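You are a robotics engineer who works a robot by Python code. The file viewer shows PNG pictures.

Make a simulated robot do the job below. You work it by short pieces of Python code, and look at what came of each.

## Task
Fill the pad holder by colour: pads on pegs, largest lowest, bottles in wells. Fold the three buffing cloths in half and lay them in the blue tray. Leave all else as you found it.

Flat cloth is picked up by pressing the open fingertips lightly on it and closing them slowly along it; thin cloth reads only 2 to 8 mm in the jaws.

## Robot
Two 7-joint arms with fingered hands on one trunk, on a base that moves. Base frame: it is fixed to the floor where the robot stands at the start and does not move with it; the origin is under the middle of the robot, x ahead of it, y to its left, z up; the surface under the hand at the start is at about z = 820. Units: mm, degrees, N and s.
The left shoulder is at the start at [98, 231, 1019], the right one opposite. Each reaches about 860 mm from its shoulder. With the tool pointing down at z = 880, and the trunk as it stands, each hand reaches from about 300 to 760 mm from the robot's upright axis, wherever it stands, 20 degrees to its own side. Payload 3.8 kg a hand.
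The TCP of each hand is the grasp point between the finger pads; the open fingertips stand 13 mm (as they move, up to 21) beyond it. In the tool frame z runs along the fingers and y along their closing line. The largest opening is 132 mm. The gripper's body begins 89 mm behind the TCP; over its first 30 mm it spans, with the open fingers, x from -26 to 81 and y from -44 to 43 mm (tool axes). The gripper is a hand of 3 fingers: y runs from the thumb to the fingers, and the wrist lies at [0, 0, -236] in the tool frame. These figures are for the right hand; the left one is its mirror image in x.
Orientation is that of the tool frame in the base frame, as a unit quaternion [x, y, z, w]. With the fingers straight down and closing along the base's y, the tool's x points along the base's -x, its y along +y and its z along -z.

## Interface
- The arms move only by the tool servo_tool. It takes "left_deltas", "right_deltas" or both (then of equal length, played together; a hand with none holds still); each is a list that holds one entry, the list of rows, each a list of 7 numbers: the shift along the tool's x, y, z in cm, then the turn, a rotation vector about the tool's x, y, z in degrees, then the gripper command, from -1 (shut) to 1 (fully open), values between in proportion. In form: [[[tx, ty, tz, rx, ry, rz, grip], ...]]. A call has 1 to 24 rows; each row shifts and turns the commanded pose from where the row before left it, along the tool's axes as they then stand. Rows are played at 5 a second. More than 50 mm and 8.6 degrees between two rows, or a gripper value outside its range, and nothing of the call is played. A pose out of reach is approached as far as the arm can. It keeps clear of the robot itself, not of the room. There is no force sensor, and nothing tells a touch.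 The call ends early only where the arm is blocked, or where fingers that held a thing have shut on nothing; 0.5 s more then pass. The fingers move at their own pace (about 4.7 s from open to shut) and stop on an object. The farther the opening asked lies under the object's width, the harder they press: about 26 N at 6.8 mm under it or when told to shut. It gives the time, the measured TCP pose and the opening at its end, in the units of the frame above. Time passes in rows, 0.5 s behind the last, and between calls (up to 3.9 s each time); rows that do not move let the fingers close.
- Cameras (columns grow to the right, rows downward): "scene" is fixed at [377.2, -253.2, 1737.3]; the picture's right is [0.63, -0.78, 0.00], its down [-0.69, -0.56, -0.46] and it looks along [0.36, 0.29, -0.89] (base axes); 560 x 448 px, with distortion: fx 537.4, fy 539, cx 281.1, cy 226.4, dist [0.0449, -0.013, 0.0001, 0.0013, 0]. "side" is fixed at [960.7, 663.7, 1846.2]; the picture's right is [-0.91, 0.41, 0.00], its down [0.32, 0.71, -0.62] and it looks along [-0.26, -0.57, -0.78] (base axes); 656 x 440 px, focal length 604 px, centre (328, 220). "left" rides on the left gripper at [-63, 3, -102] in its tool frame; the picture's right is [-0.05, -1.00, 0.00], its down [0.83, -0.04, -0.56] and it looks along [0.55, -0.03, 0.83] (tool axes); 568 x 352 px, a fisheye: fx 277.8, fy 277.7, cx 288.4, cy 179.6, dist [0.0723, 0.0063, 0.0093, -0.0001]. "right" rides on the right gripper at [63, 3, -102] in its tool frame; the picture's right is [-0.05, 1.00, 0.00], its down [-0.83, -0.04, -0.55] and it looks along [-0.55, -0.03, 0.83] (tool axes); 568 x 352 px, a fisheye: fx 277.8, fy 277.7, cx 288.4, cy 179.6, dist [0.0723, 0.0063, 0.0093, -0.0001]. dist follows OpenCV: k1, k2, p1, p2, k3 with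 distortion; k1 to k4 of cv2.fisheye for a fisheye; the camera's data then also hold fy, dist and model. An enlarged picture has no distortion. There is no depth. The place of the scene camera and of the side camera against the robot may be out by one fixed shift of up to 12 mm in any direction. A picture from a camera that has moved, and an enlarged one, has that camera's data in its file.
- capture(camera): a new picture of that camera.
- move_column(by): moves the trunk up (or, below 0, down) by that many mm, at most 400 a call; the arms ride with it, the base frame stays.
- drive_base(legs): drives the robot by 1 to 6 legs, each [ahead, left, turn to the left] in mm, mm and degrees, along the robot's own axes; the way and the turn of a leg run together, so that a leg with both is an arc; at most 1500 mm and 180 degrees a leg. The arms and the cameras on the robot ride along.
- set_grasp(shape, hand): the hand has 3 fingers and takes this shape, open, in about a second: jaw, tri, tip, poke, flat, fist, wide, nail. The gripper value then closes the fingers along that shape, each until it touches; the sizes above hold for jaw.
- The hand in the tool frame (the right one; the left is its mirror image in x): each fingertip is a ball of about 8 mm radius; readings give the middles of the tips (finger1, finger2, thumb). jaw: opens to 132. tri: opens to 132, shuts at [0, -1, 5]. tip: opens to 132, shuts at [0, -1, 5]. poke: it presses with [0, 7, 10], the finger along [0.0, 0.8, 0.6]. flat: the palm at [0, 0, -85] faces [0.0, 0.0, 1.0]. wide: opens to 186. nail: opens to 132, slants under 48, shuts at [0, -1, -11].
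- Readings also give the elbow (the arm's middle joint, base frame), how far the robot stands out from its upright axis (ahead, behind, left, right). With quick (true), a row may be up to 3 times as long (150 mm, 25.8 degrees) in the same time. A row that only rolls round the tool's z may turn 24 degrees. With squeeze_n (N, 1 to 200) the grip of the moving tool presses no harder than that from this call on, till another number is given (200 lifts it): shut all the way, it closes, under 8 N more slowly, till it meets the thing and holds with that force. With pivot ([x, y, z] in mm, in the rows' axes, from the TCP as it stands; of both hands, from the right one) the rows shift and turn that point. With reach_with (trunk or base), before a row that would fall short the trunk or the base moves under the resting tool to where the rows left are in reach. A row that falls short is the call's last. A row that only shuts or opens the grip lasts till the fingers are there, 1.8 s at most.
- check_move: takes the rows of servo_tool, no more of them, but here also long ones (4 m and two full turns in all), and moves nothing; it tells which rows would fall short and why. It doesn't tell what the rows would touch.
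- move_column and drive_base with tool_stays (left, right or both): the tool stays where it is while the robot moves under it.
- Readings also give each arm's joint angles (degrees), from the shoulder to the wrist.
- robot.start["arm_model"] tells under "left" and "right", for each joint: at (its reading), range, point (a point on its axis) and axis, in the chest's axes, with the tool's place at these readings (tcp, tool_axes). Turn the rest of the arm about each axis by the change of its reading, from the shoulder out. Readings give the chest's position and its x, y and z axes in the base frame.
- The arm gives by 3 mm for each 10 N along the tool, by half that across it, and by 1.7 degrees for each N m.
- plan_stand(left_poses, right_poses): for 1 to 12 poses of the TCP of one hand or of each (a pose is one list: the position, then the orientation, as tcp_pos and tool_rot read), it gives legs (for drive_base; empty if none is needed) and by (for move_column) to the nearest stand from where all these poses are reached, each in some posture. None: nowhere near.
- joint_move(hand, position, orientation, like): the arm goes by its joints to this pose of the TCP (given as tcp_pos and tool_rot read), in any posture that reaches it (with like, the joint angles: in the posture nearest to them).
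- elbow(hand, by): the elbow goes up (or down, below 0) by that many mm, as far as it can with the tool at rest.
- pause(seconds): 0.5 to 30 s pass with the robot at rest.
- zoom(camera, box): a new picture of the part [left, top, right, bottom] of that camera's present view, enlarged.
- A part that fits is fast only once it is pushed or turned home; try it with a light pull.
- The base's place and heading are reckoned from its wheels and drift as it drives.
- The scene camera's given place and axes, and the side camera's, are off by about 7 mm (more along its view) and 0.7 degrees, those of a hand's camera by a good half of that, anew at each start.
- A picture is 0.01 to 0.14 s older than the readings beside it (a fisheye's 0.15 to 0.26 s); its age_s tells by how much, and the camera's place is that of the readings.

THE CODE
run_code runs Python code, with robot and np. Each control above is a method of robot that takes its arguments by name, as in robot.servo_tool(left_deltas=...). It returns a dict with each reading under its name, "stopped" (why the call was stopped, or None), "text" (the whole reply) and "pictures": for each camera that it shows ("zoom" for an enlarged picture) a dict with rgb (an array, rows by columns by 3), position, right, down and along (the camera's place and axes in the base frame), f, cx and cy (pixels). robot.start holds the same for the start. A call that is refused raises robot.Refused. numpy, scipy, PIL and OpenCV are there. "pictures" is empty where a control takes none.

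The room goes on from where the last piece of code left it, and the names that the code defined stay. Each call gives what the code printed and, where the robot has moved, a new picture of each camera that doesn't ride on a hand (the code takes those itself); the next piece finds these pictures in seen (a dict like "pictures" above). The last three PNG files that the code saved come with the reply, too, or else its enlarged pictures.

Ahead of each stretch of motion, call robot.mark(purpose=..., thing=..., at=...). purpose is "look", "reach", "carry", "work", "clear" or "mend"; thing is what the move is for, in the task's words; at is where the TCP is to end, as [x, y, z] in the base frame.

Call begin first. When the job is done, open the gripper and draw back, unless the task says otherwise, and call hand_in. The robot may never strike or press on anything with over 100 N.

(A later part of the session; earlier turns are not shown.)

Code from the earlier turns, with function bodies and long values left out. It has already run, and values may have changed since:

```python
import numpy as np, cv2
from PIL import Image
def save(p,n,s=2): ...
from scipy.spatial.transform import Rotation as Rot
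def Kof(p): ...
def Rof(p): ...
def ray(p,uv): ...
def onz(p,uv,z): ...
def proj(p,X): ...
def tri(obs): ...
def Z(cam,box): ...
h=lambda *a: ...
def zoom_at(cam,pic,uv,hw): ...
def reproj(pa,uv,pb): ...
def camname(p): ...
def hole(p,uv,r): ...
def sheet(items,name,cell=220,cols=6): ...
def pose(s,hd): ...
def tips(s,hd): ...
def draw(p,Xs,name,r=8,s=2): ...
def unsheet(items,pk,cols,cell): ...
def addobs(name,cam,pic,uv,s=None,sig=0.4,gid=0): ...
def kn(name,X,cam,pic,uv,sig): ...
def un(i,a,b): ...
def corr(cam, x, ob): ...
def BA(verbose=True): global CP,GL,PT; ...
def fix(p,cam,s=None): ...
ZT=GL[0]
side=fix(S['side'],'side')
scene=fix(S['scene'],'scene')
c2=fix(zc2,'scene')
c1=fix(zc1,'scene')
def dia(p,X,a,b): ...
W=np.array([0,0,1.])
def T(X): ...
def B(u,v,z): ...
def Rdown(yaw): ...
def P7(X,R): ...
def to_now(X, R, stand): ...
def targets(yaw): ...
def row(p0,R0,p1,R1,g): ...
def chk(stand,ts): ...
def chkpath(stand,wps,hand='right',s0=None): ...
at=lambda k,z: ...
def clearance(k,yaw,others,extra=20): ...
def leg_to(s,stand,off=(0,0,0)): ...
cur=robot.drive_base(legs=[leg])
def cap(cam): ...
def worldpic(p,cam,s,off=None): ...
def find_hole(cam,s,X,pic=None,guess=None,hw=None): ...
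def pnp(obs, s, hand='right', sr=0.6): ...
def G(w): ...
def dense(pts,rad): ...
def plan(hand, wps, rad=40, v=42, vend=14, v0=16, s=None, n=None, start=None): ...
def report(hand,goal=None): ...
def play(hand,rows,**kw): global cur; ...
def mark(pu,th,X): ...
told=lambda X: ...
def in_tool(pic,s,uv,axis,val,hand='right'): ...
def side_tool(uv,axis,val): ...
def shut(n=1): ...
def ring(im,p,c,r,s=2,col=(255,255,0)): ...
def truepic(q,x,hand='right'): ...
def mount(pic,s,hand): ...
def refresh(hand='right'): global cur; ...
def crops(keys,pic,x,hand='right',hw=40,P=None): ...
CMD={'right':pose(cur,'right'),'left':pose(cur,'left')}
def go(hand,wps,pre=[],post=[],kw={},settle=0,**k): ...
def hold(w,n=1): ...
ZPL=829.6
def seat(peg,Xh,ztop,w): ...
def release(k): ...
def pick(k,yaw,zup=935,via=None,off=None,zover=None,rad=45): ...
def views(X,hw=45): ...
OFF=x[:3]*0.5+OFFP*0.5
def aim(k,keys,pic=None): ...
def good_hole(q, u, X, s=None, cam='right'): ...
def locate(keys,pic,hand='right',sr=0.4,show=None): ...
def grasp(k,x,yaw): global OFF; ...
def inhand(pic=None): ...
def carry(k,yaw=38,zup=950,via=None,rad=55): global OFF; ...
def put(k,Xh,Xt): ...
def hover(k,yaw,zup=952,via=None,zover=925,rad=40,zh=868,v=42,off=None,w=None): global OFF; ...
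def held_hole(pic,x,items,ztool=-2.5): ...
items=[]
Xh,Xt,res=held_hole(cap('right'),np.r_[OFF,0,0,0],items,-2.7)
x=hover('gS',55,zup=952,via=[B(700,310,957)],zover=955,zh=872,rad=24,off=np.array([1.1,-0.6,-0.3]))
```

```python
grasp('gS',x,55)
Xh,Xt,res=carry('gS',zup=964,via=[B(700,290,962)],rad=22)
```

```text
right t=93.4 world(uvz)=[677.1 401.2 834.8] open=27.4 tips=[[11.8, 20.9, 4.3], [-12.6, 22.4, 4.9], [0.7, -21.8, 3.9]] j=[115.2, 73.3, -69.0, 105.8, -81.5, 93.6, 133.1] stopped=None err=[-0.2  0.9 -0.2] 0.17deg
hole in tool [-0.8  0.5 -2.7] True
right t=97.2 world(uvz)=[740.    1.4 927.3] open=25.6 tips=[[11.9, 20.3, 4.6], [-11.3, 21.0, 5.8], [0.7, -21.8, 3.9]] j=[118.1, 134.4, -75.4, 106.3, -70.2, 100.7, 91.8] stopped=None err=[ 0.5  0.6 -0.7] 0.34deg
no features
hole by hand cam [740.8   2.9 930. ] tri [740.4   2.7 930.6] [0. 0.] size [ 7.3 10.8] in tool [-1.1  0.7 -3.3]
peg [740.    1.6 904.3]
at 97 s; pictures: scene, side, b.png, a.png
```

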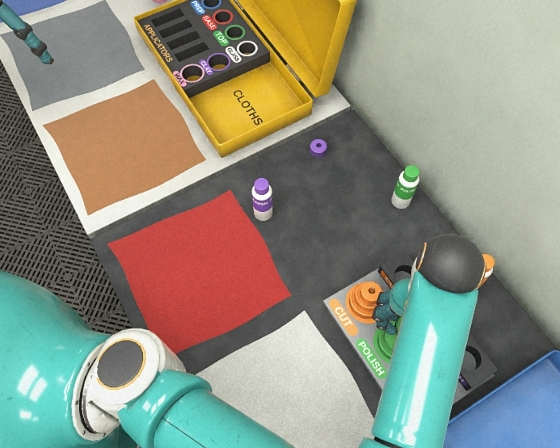

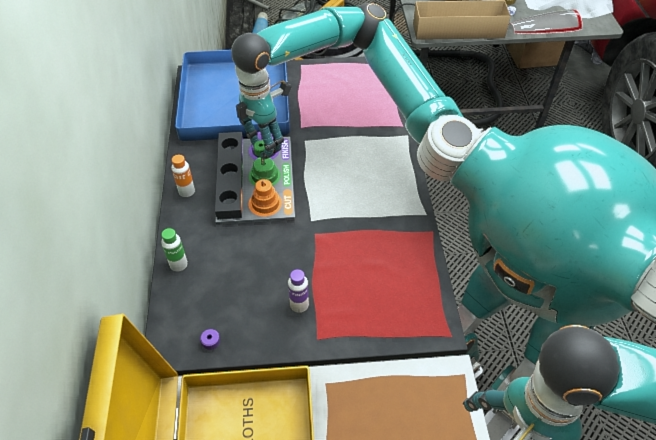

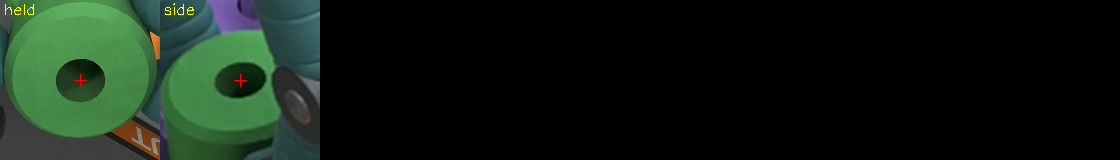

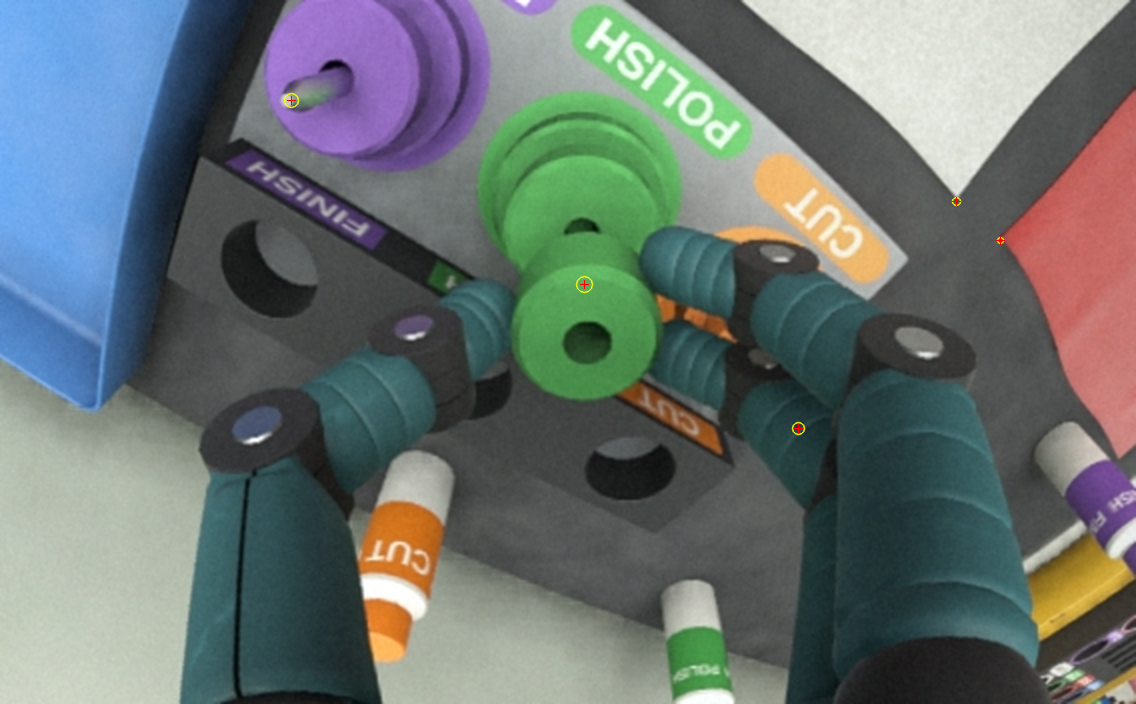

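```python
put('gS',Xh,Xt)
```

```text
corr [-0.5 -1.2  0. ]
right t=98.8 world(uvz)=[739.1   0.3 887.4] open=25.6 tips=[[11.9, 20.3, 4.6], [-11.3, 21.0, 5.8], [0.7, -21.8, 3.9]] j=[118.2, 135.8, -82.5, 109.7, -72.2, 93.7, 91.6] stopped=None err=[ 0.2  0.7 -0.6] 0.36deg
at 99 s; pictures: scene, side, a.png, b.png
```

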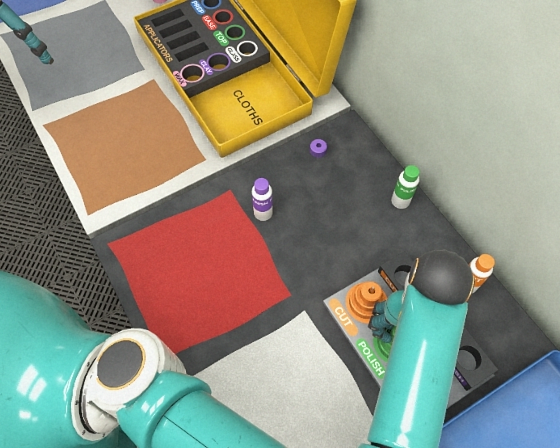

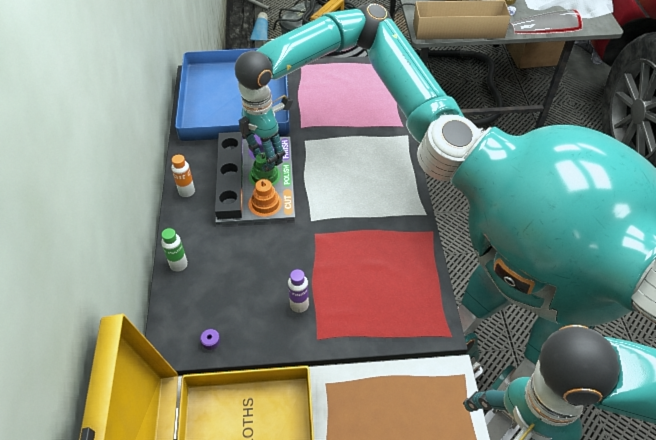

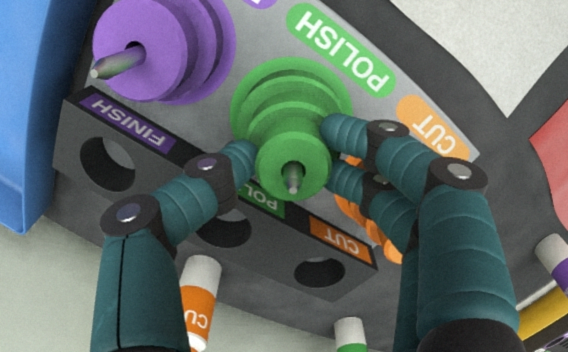

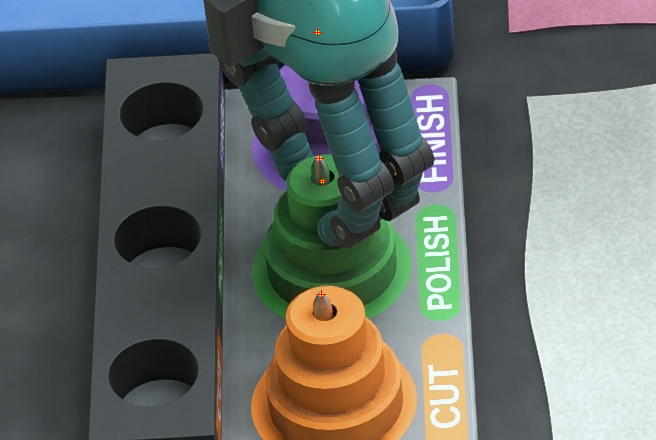

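```python
release('gS')
x=hover('pS',55,zup=948,via=[B(800,250,945)],zover=925,zh=870,rad=35,v=40,off=np.array([2.3,-0.7,0]))
```

```text
right t=104.0 world(uvz)=[847.3 406.5 868.7] open=49.0 tips=[[12.6, 32.3, 4.5], [-12.4, 30.9, 5.7], [0.4, -34.1, 4.2]] j=[121.0, 64.1, -72.8, 60.8, -85.1, 98.8, 98.0] stopped=None err=[ 0.2  0.9 -1.3] 0.27deg
pnp [2.07, -1.32, -0.02, -0.0, 0.0, -0.3] ['pS'] [0.]
pad in tool [ 0.2 -0.1 31. ] cmd-meas [-0.2 -0.9  1.3]
at 104 s; pictures: scene, side, a.png
```

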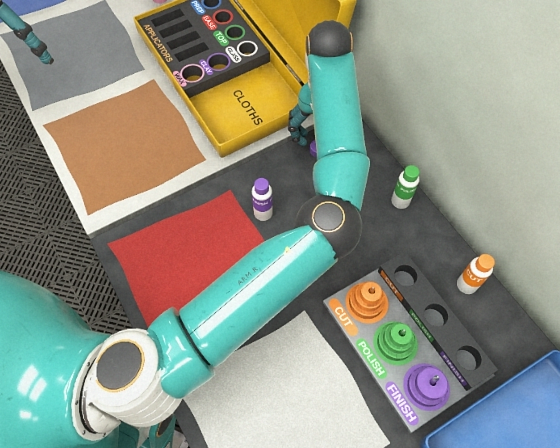

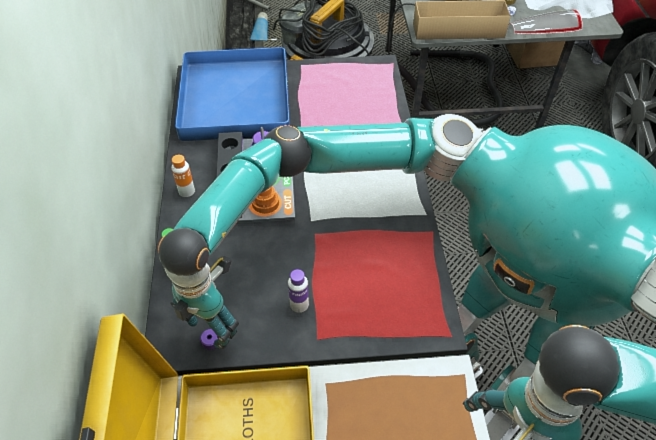

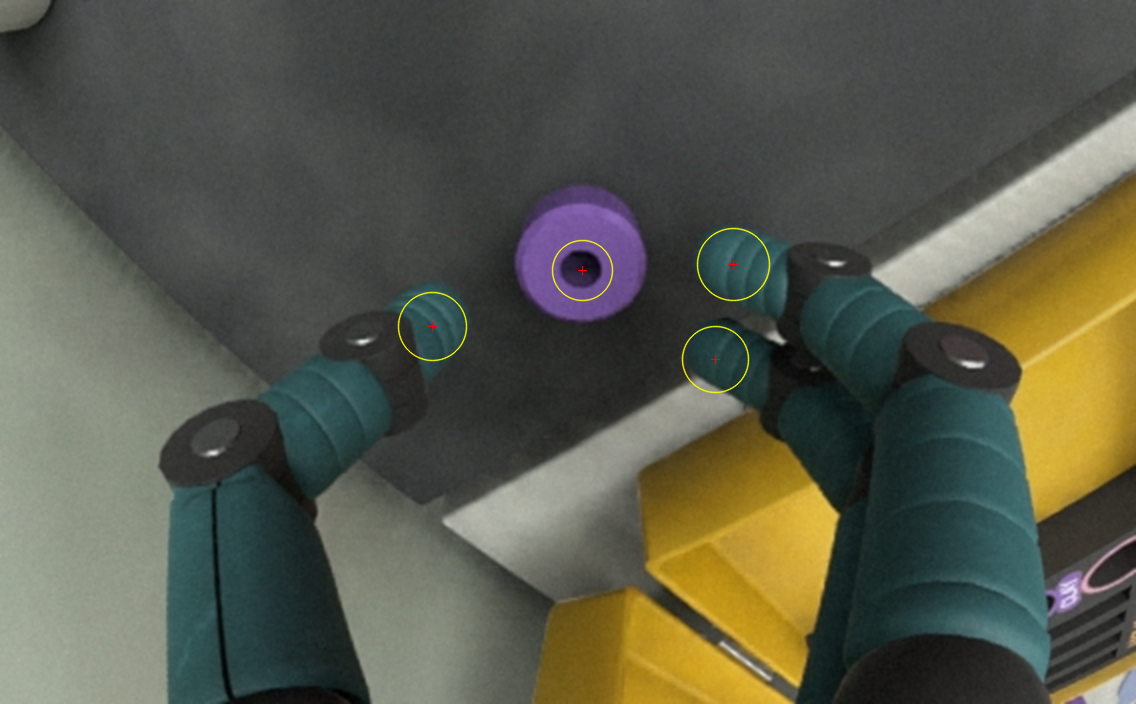

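```python
grasp('pS',x,55)
Xh,Xt,res=carry('pS',zup=925,via=[B(800,240,950)],rad=60)
```

```text
right t=105.9 world(uvz)=[847.1 405.9 833.4] open=33.8 tips=[[11.2, 23.2, 4.3], [-11.9, 22.8, 4.3], [0.0, -21.9, 3.3]] j=[117.3, 64.4, -73.0, 63.0, -85.7, 95.1, 98.9] stopped=None err=[-0.1  0.4 -1.6] 0.27deg
hole in tool [-1.5  1.1 -2.7] True
right t=110.2 world(uvz)=[739.4 -81.8 927.3] open=25.9 tips=[[12.3, 20.1, 5.7], [-12.4, 21.5, 6.4], [0.4, -21.0, 4.0]] j=[118.9, 141.2, -79.7, 99.2, -73.1, 101.6, 77.5] stopped=None err=[ 0.3  0.9 -0.7] 0.23deg
no features
hole by hand cam [738.7 -80.5 930. ] tri [736.5 -80.9 931.4] [1.4 1.4] size [ 9.4 14.4] in tool [ 1.7  2.5 -4.1]
peg [740.  -80.9 904.4]
at 110 s; pictures: scene, side, b.png, a.png
```

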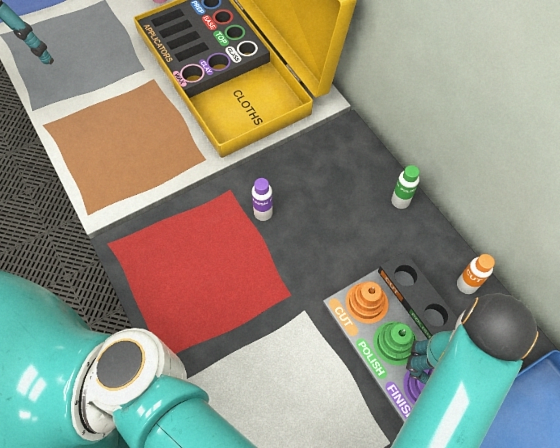

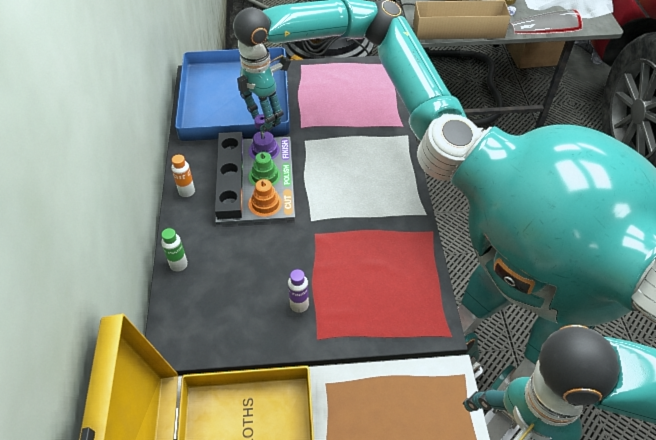

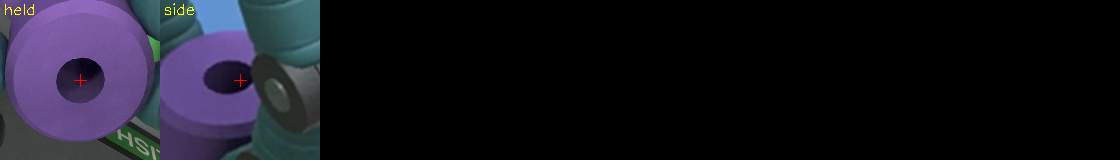

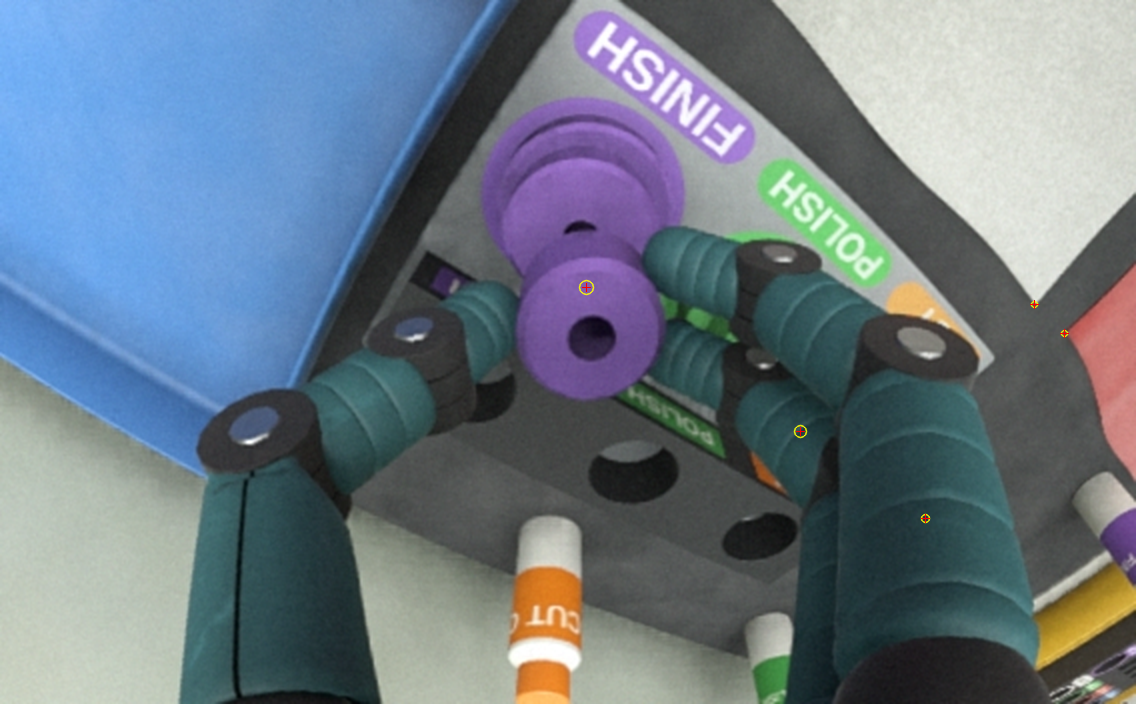

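```python
items=[];pn=cap('right');Xh,Xt,res=held_hole(pn,np.r_[OFF,0,0,0],items,-2.7)
q2,u2,hw,_=items[1];u2=u2+np.array([-12,-3])*2*hw/160
Xt,res=tri([(truepic(items[0][0],np.r_[OFF,0,0,0]),items[0][1]),(fix(q2,'side'),u2)]);print(T(Xt),res)
assert res.max()<0.7
put('pS',Xh,Xt)
```

```text
hole by hand cam [738.7 -80.5 930. ] tri [736.5 -80.9 931.4] [1.4 1.4] size [ 9.4 14.4] in tool [ 1.7  2.5 -4.1]
[737.8 -81.  931.5] [0.1 0.1]
corr [ 1.9 -0.1  0. ]
right t=111.7 world(uvz)=[741.5 -81.8 888.1] open=24.8 tips=[[12.3, 20.1, 5.7], [-11.9, 21.4, 5.4], [0.4, -21.0, 4.0]] j=[119.2, 142.1, -86.3, 101.9, -74.3, 95.0, 77.5] stopped=None err=[0.6 0.9 0.6] 0.25deg
at 112 s; pictures: scene, side, a.png, b.png
```

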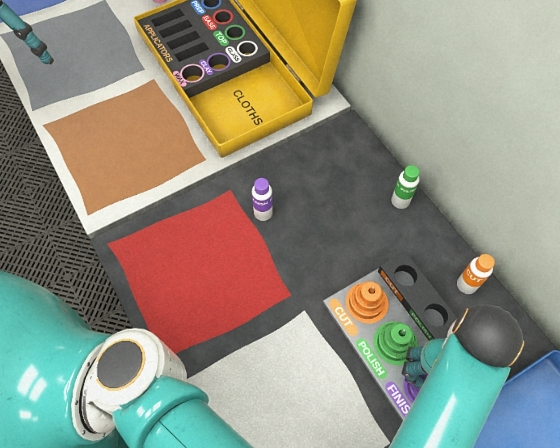

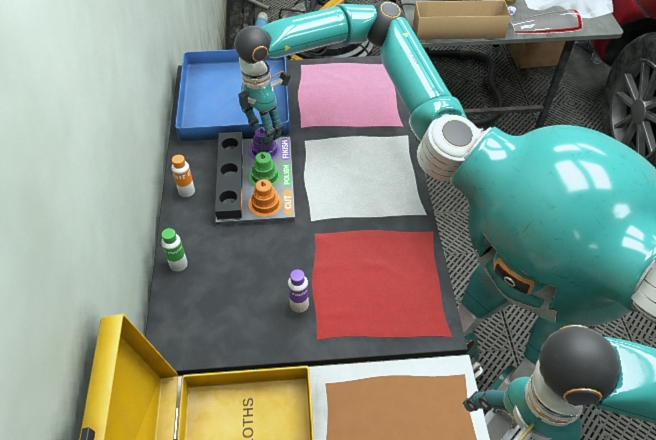

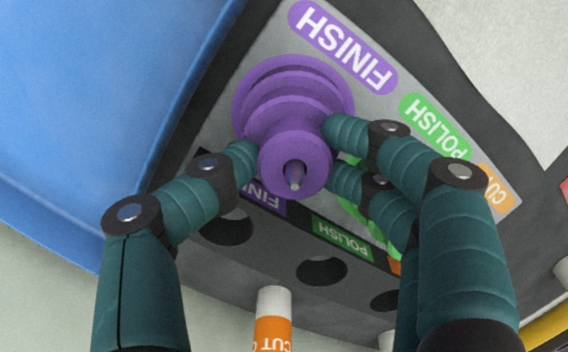

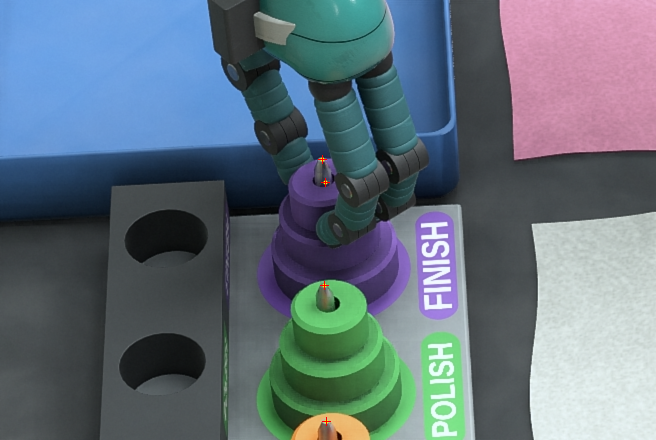

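```python
sd=cap('side');sc=cap('scene');ims=[]
RB=17.6
def bottle_overlay(w,base,s=2,im=None,axis=W):
    im=draw(w,[],None,s=s) if im is None else im
    ring(im,w,base+axis*1.5,RB,s);ring(im,w,base+axis*82,RB,s);ring(im,w,base+axis*104.5,12.5,s,col=(0,255,255));return im
for cam,pic,wp,ks in [('side',sd,side,['bO','bG','bP']),('scene',sc,scene,['bG','bP'])]:
    for k in ks:
        w=fix(zoom_at(cam,pic,proj(wp,at(k,870)),36),cam);im=bottle_overlay(w,at(k,ZT),s=1);hh,ww=im.shape[:2]
        ims.append(im[hh//2-220:hh//2+220,ww//2-130:ww//2+130])
Image.fromarray(np.hstack(ims)).save('a.png')
print('back edge',T(onz(c2,[h(602,2),h(1070,556)],ZT)),T(onz(c1,[h(705,2),h(1118,490)],ZT)))
q=Z('scene',[330,80,400,140]);save(q,'b.png',1)
```

```text
back edge [[ 972.1  118.   817.5]
 [ 972.7 -144.2  817.5]] [[972.5 422.7 817.5]
 [973.2 151.4 817.5]]
at 112 s; pictures: a.png, b.png
```

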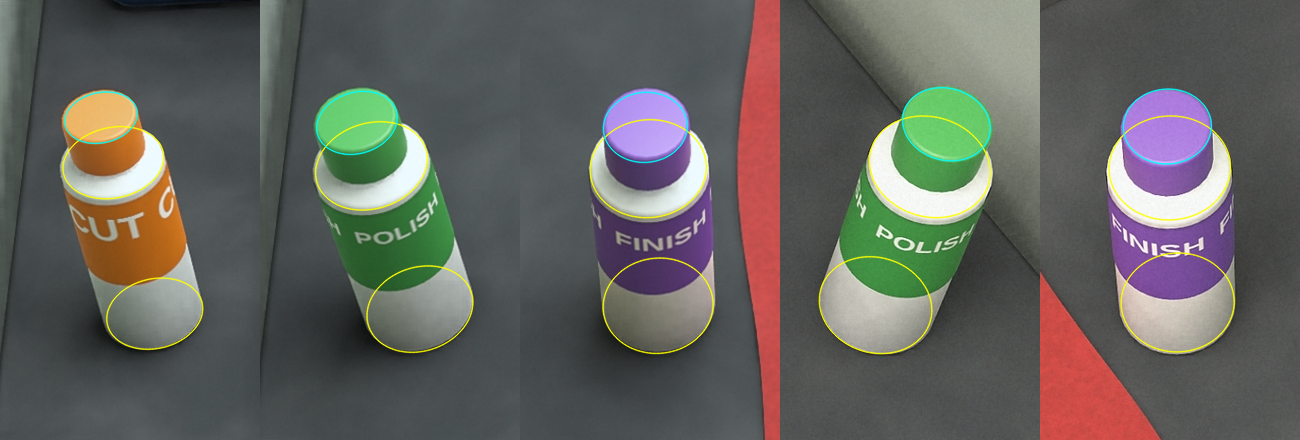

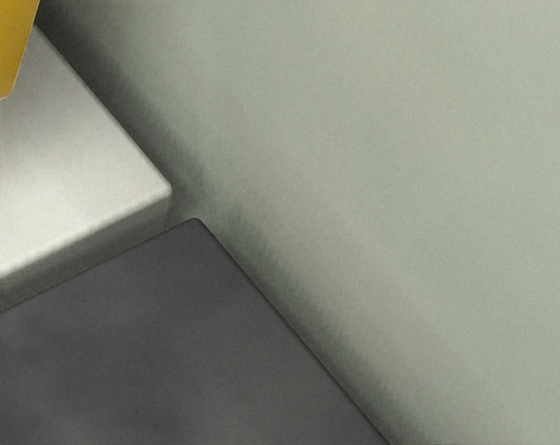

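```python
release('pS')
BN={'bP':'purple bottle','bG':'green bottle','bO':'orange bottle'};WELL={'bP':'wP','bG':'wG','bO':'wO'}
for k in('wP','wG','wO'): PT[k][2]=859.4
def Rb(yaw): return Rdown(yaw)*Rot.from_euler('y',-10,degrees=True)
HG=57.
def tcp_for(base,R): return np.array(base)+[0,0,HG]-R.apply([-1.2,0.3,4.8])
def bhover(k,yaw,off,zup,via=[],v=42):
    global OFF
    OFF=np.array(off,float);R=Rb(yaw);X=tcp_for(at(k,ZT),R)-OFF;mark('reach',BN[k],X);p,_=CMD['right']
    wps=[(np.r_[p[:2],zup],None,None)]+[(np.array(a)-OFF,None,54) for a in via]+[(np.r_[X[:2],962],R,54),(np.r_[X[:2],944],None,None)]
    go('right',wps,rad=[25]+[40]*len(via)+[14],vend=8,settle=1,v=v)
    return bview(k,at(k,ZT))
def bview(k,base,extra=None):
    pn=cap('right');w0=worldpic(pn,'right',cur);q=zoom_at('right',pn,proj(w0,base+[0,0,65]),85);w=worldpic(q,'right',cur)
    im=bottle_overlay(w,base,s=2)
    if extra is not None: ring(im,w,extra,19.7,col=(255,0,255))
    Image.fromarray(im).save('a.png');return w
wv=bhover('bP',45,[1.3,-0.8,-0.3],950)
```

```text
right t=116.7 world(uvz)=[677.  338.3 943.1] open=53.3 tips=[[12.1, 35.6, 5.0], [-12.1, 35.3, 4.8], [-0.4, -35.8, 4.2]] j=[122.9, 88.8, -61.4, 116.4, -75.0, 97.8, 142.3] stopped=None err=[-0.   0.8 -0.6] 0.23deg
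at 117 s; pictures: scene, side, a.png
```

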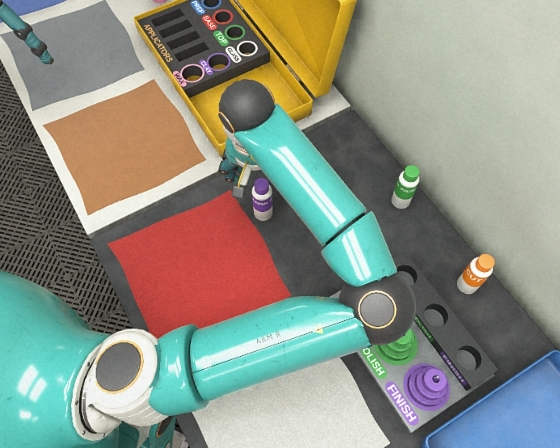

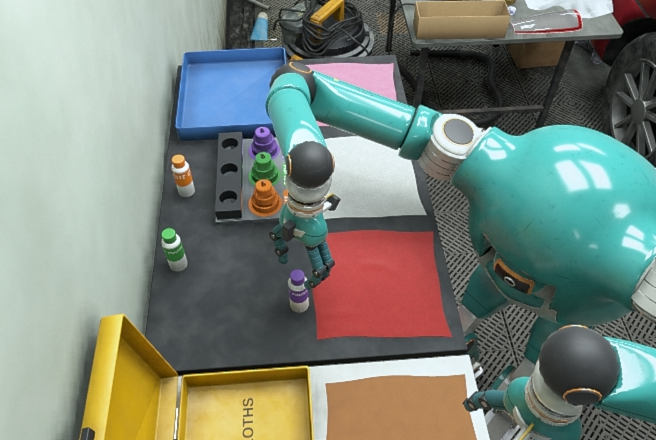

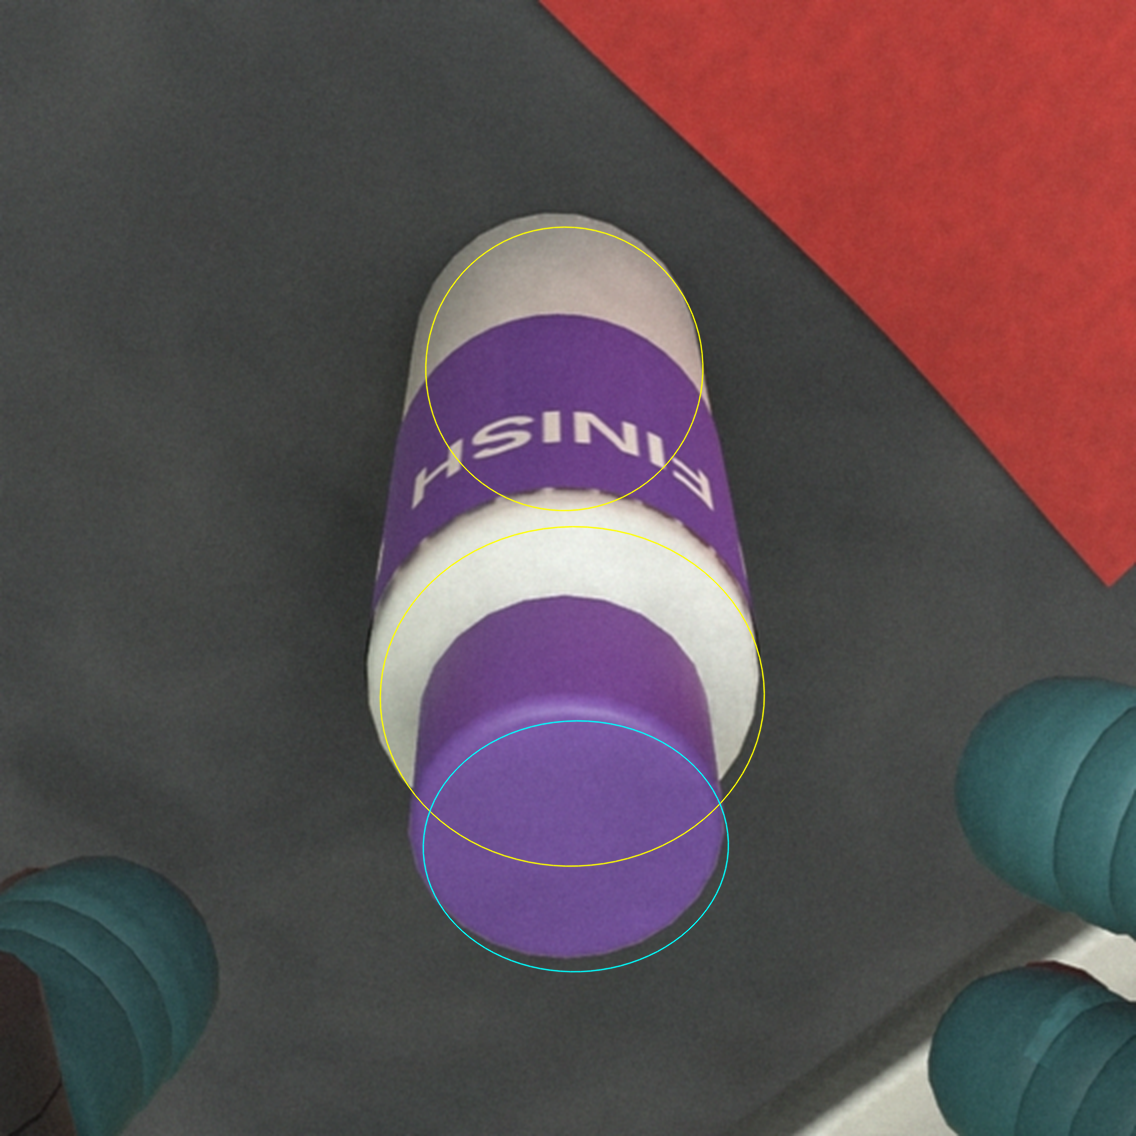

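```python
def bgrasp(k,yaw,wv,dpx):
    global OFF
    c=at(k,ZT+104.5);seen_=onz(wv,proj(wv,c)+np.array(dpx)/2,c[2]);OFF=OFF-(seen_-c);print('OFF',OFF)
    R=Rb(yaw);X=tcp_for(at(k,ZT),R)-OFF
    go('right',[(X,R,None)],v=22,v0=12,vend=7,post=shut(1),kw=dict(squeeze_n=12))
    w=bview(k,at(k,ZT))
    q=fix(zoom_at('side',cap('side'),proj(side,at(k,870)),36),'side');Image.fromarray(bottle_overlay(q,at(k,ZT))).save('b.png');return w
wv=bgrasp('bP',45,wv,(-9,-16))
```

```text
OFF [ 2.5  0.5 -0.3]
right t=119.9 world(uvz)=[676.6 338.2 878.2] open=29.9 tips=[[11.9, 20.4, 5.2], [-11.7, 23.6, 4.4], [0.0, -23.1, 3.6]] j=[117.1, 90.8, -66.2, 122.2, -80.5, 88.7, 143.6] stopped=None err=[-0.4  0.7 -0.8] 0.23deg
at 120 s; pictures: scene, side, a.png, b.png
```

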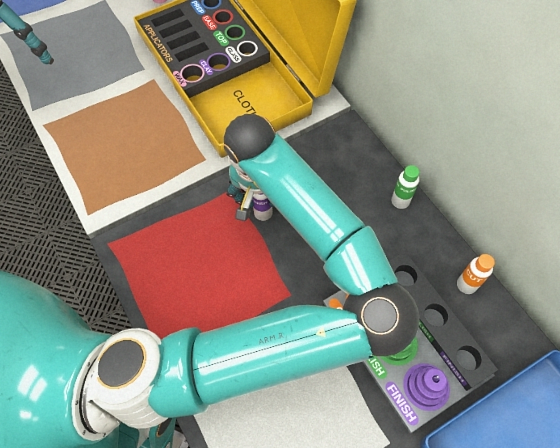

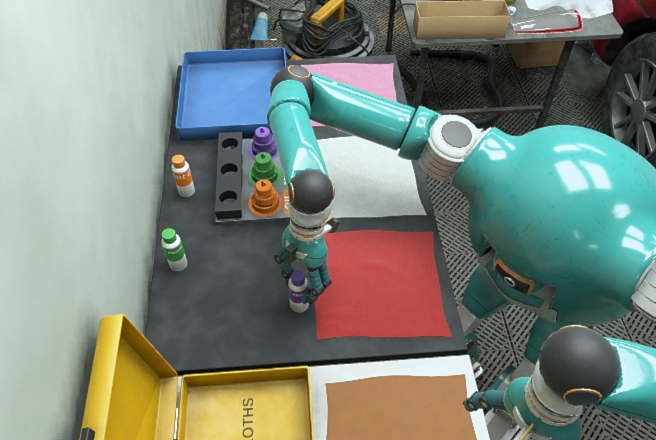

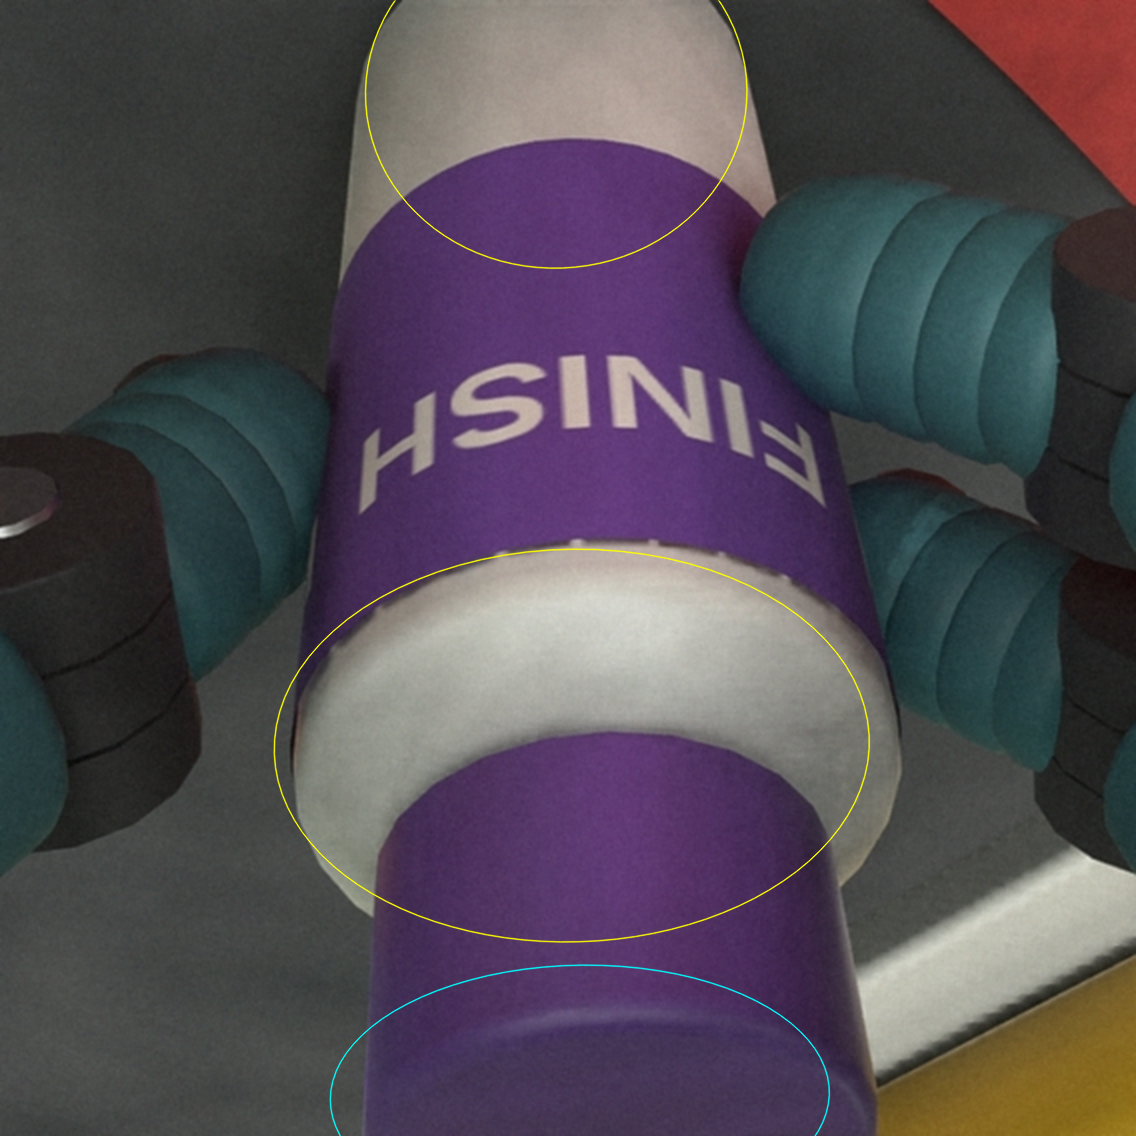

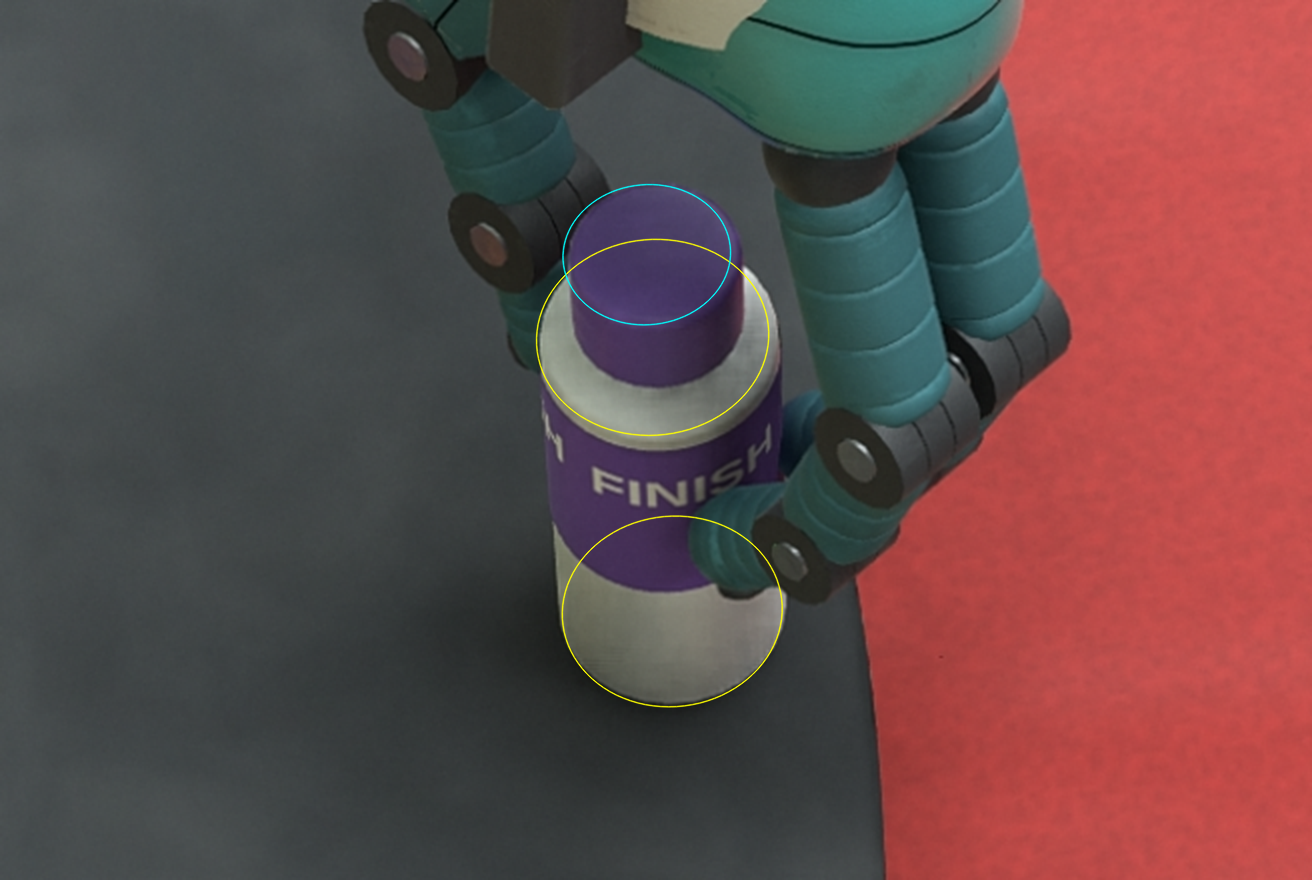

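```python
RB=18.0
def bcarry(k,yaw,off,via,zc=882):
    global OFF,BT
    p,R=pose(cur,'right');BT=R.inv().apply(at(k,ZT)-p-OFF);print('base in tool',BT)
    wl=WELL[k];OFF=np.array(off,float);Rk=Rb(yaw);f=lambda base:np.array(base)-Rk.apply(BT)-OFF
    mark('carry',BN[k],f(at(wl,ZPL)));p,R=CMD['right']
    wps=[(p+[0,0,zc-ZT],None,None)]+[(f(B(a,b,zc)),Rk,None) for a,b in via]+[(f(at(wl,zc-2)),Rk,None),(f(at(wl,866)),None,None)]
    go('right',wps,rad=[40]+[50]*len(via)+[12],vend=7,settle=1,v=38)
    return bcheck(k)
def bcheck(k,base=None):
    p,R=pose(cur,'right');base=p+OFF+R.apply(BT) if base is None else base;wl=WELL[k];print('base',T(base),'well',T(PT[wl]))
    pn=cap('right');q=zoom_at('right',pn,proj(worldpic(pn,'right',cur),base+[0,0,15]),70);w=worldpic(q,'right',cur)
    im=bottle_overlay(w,base);ring(im,w,PT[wl],19.7,col=(255,0,255));Image.fromarray(im).save('a.png')
    ws=fix(zoom_at('side',cap('side'),proj(side,base+[0,0,45]),36),'side');im=bottle_overlay(ws,base);ring(im,ws,PT[wl],19.7,col=(255,0,255));Image.fromarray(im).save('b.png')
    return base,w,ws
base,wh,ws=bcarry('bP',45,[0.3,-4.0,-0.2],[(815,170)])
```

```text
base in tool [ 8.4 -0.8 60.2]
right t=123.9 world(uvz)=[815.5 -82.2 925.9] open=28.4 tips=[[12.3, 18.6, 4.8], [-11.6, 22.6, 4.8], [0.0, -23.1, 3.6]] j=[113.7, 135.1, -80.3, 84.7, -68.7, 90.3, 61.5] stopped=None err=[ 0.2 -0.1 -0.8] 0.35deg
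base [817.6 -81.6 865.2] well [817.4 -81.2 859.4]
at 124 s; pictures: scene, side, a.png, b.png
```

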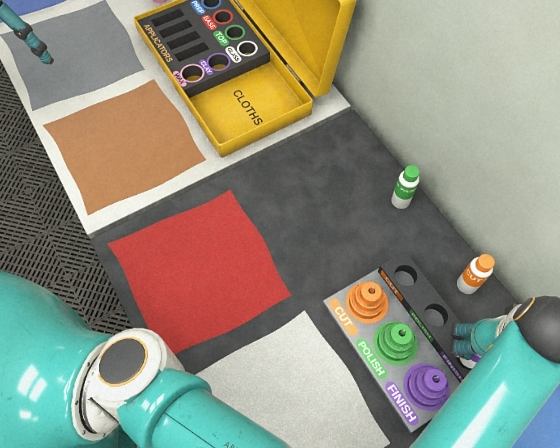

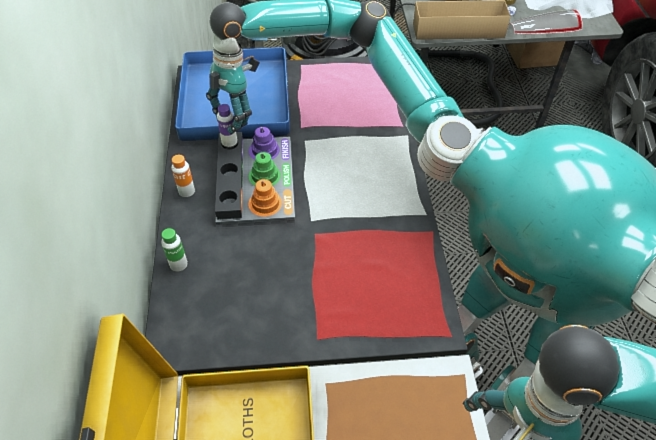

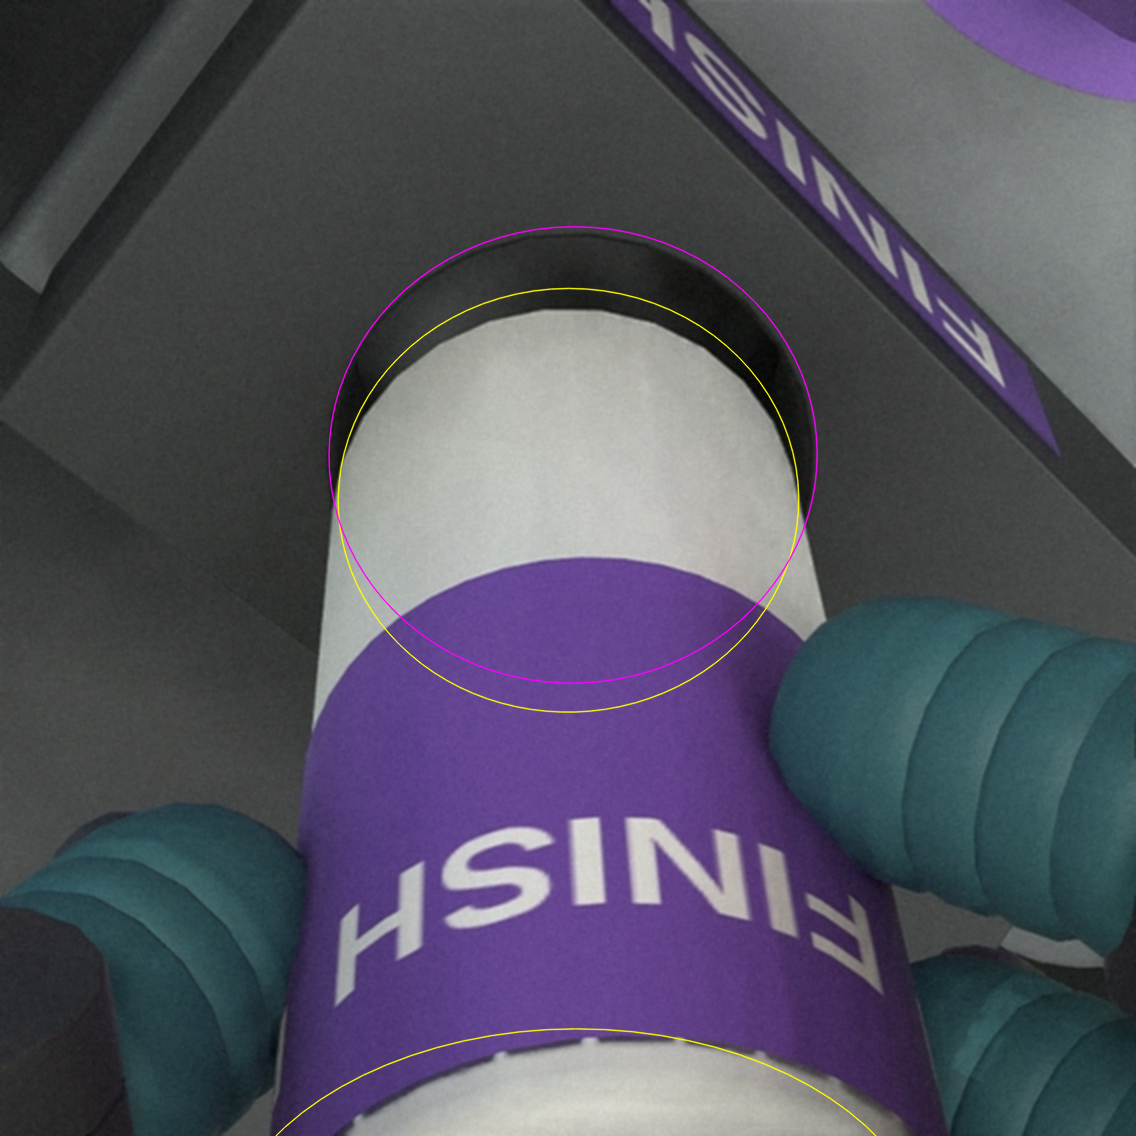

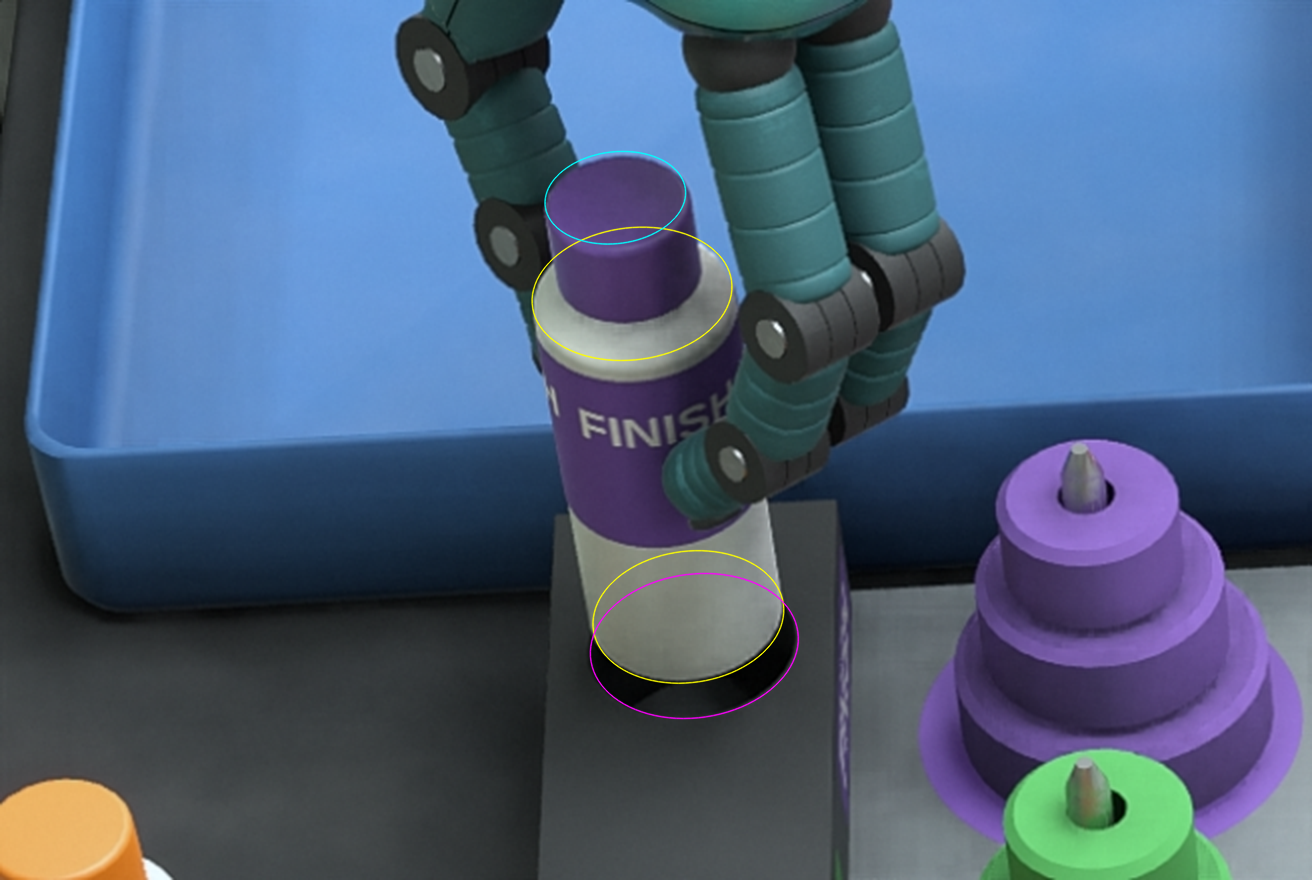

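```python
def binsert(k,base,du,dv):
    wl=WELL[k];p,R=CMD['right'];d=PT[wl]-(base+B(du,dv,0));d[2]=0;print('corr',T(d))
    pm,_=pose(cur,'right');zc=base[2]+(p[2]-pm[2])*0.5
    r1,e1=plan('right',[(p+d+[0,0,862-zc],None,None)],start=(p,R),n=1)
    r2,e2=plan('right',[(p+d+[0,0,852-zc],None,None)],start=e1,n=2);CMD['right']=e2
    go('right',[(p+d+[0,0,ZPL+0.3-zc],None,None)],pre=r1+r2,v=12,v0=8,vend=5)
    ws=fix(zoom_at('side',cap('side'),proj(side,at(wl,885)),45),'side');im=bottle_overlay(ws,at(wl,ZPL),s=1);Image.fromarray(im).save('b.png')
    save(cap('right'),'a.png',1)
binsert('bP',base,0.45,0.45)
```

```text
corr [-0.7 -0.1  0. ]
right t=125.5 world(uvz)=[814.6 -81.7 892.2] open=27.4 tips=[[12.3, 18.1, 3.6], [-12.2, 22.6, 4.8], [-0.5, -23.6, 4.0]] j=[114.8, 136.0, -86.6, 87.9, -68.7, 84.5, 61.6] stopped=None err=[0.2 0.6 1.2] 0.33deg
at 125 s; pictures: scene, side, b.png, a.png
```

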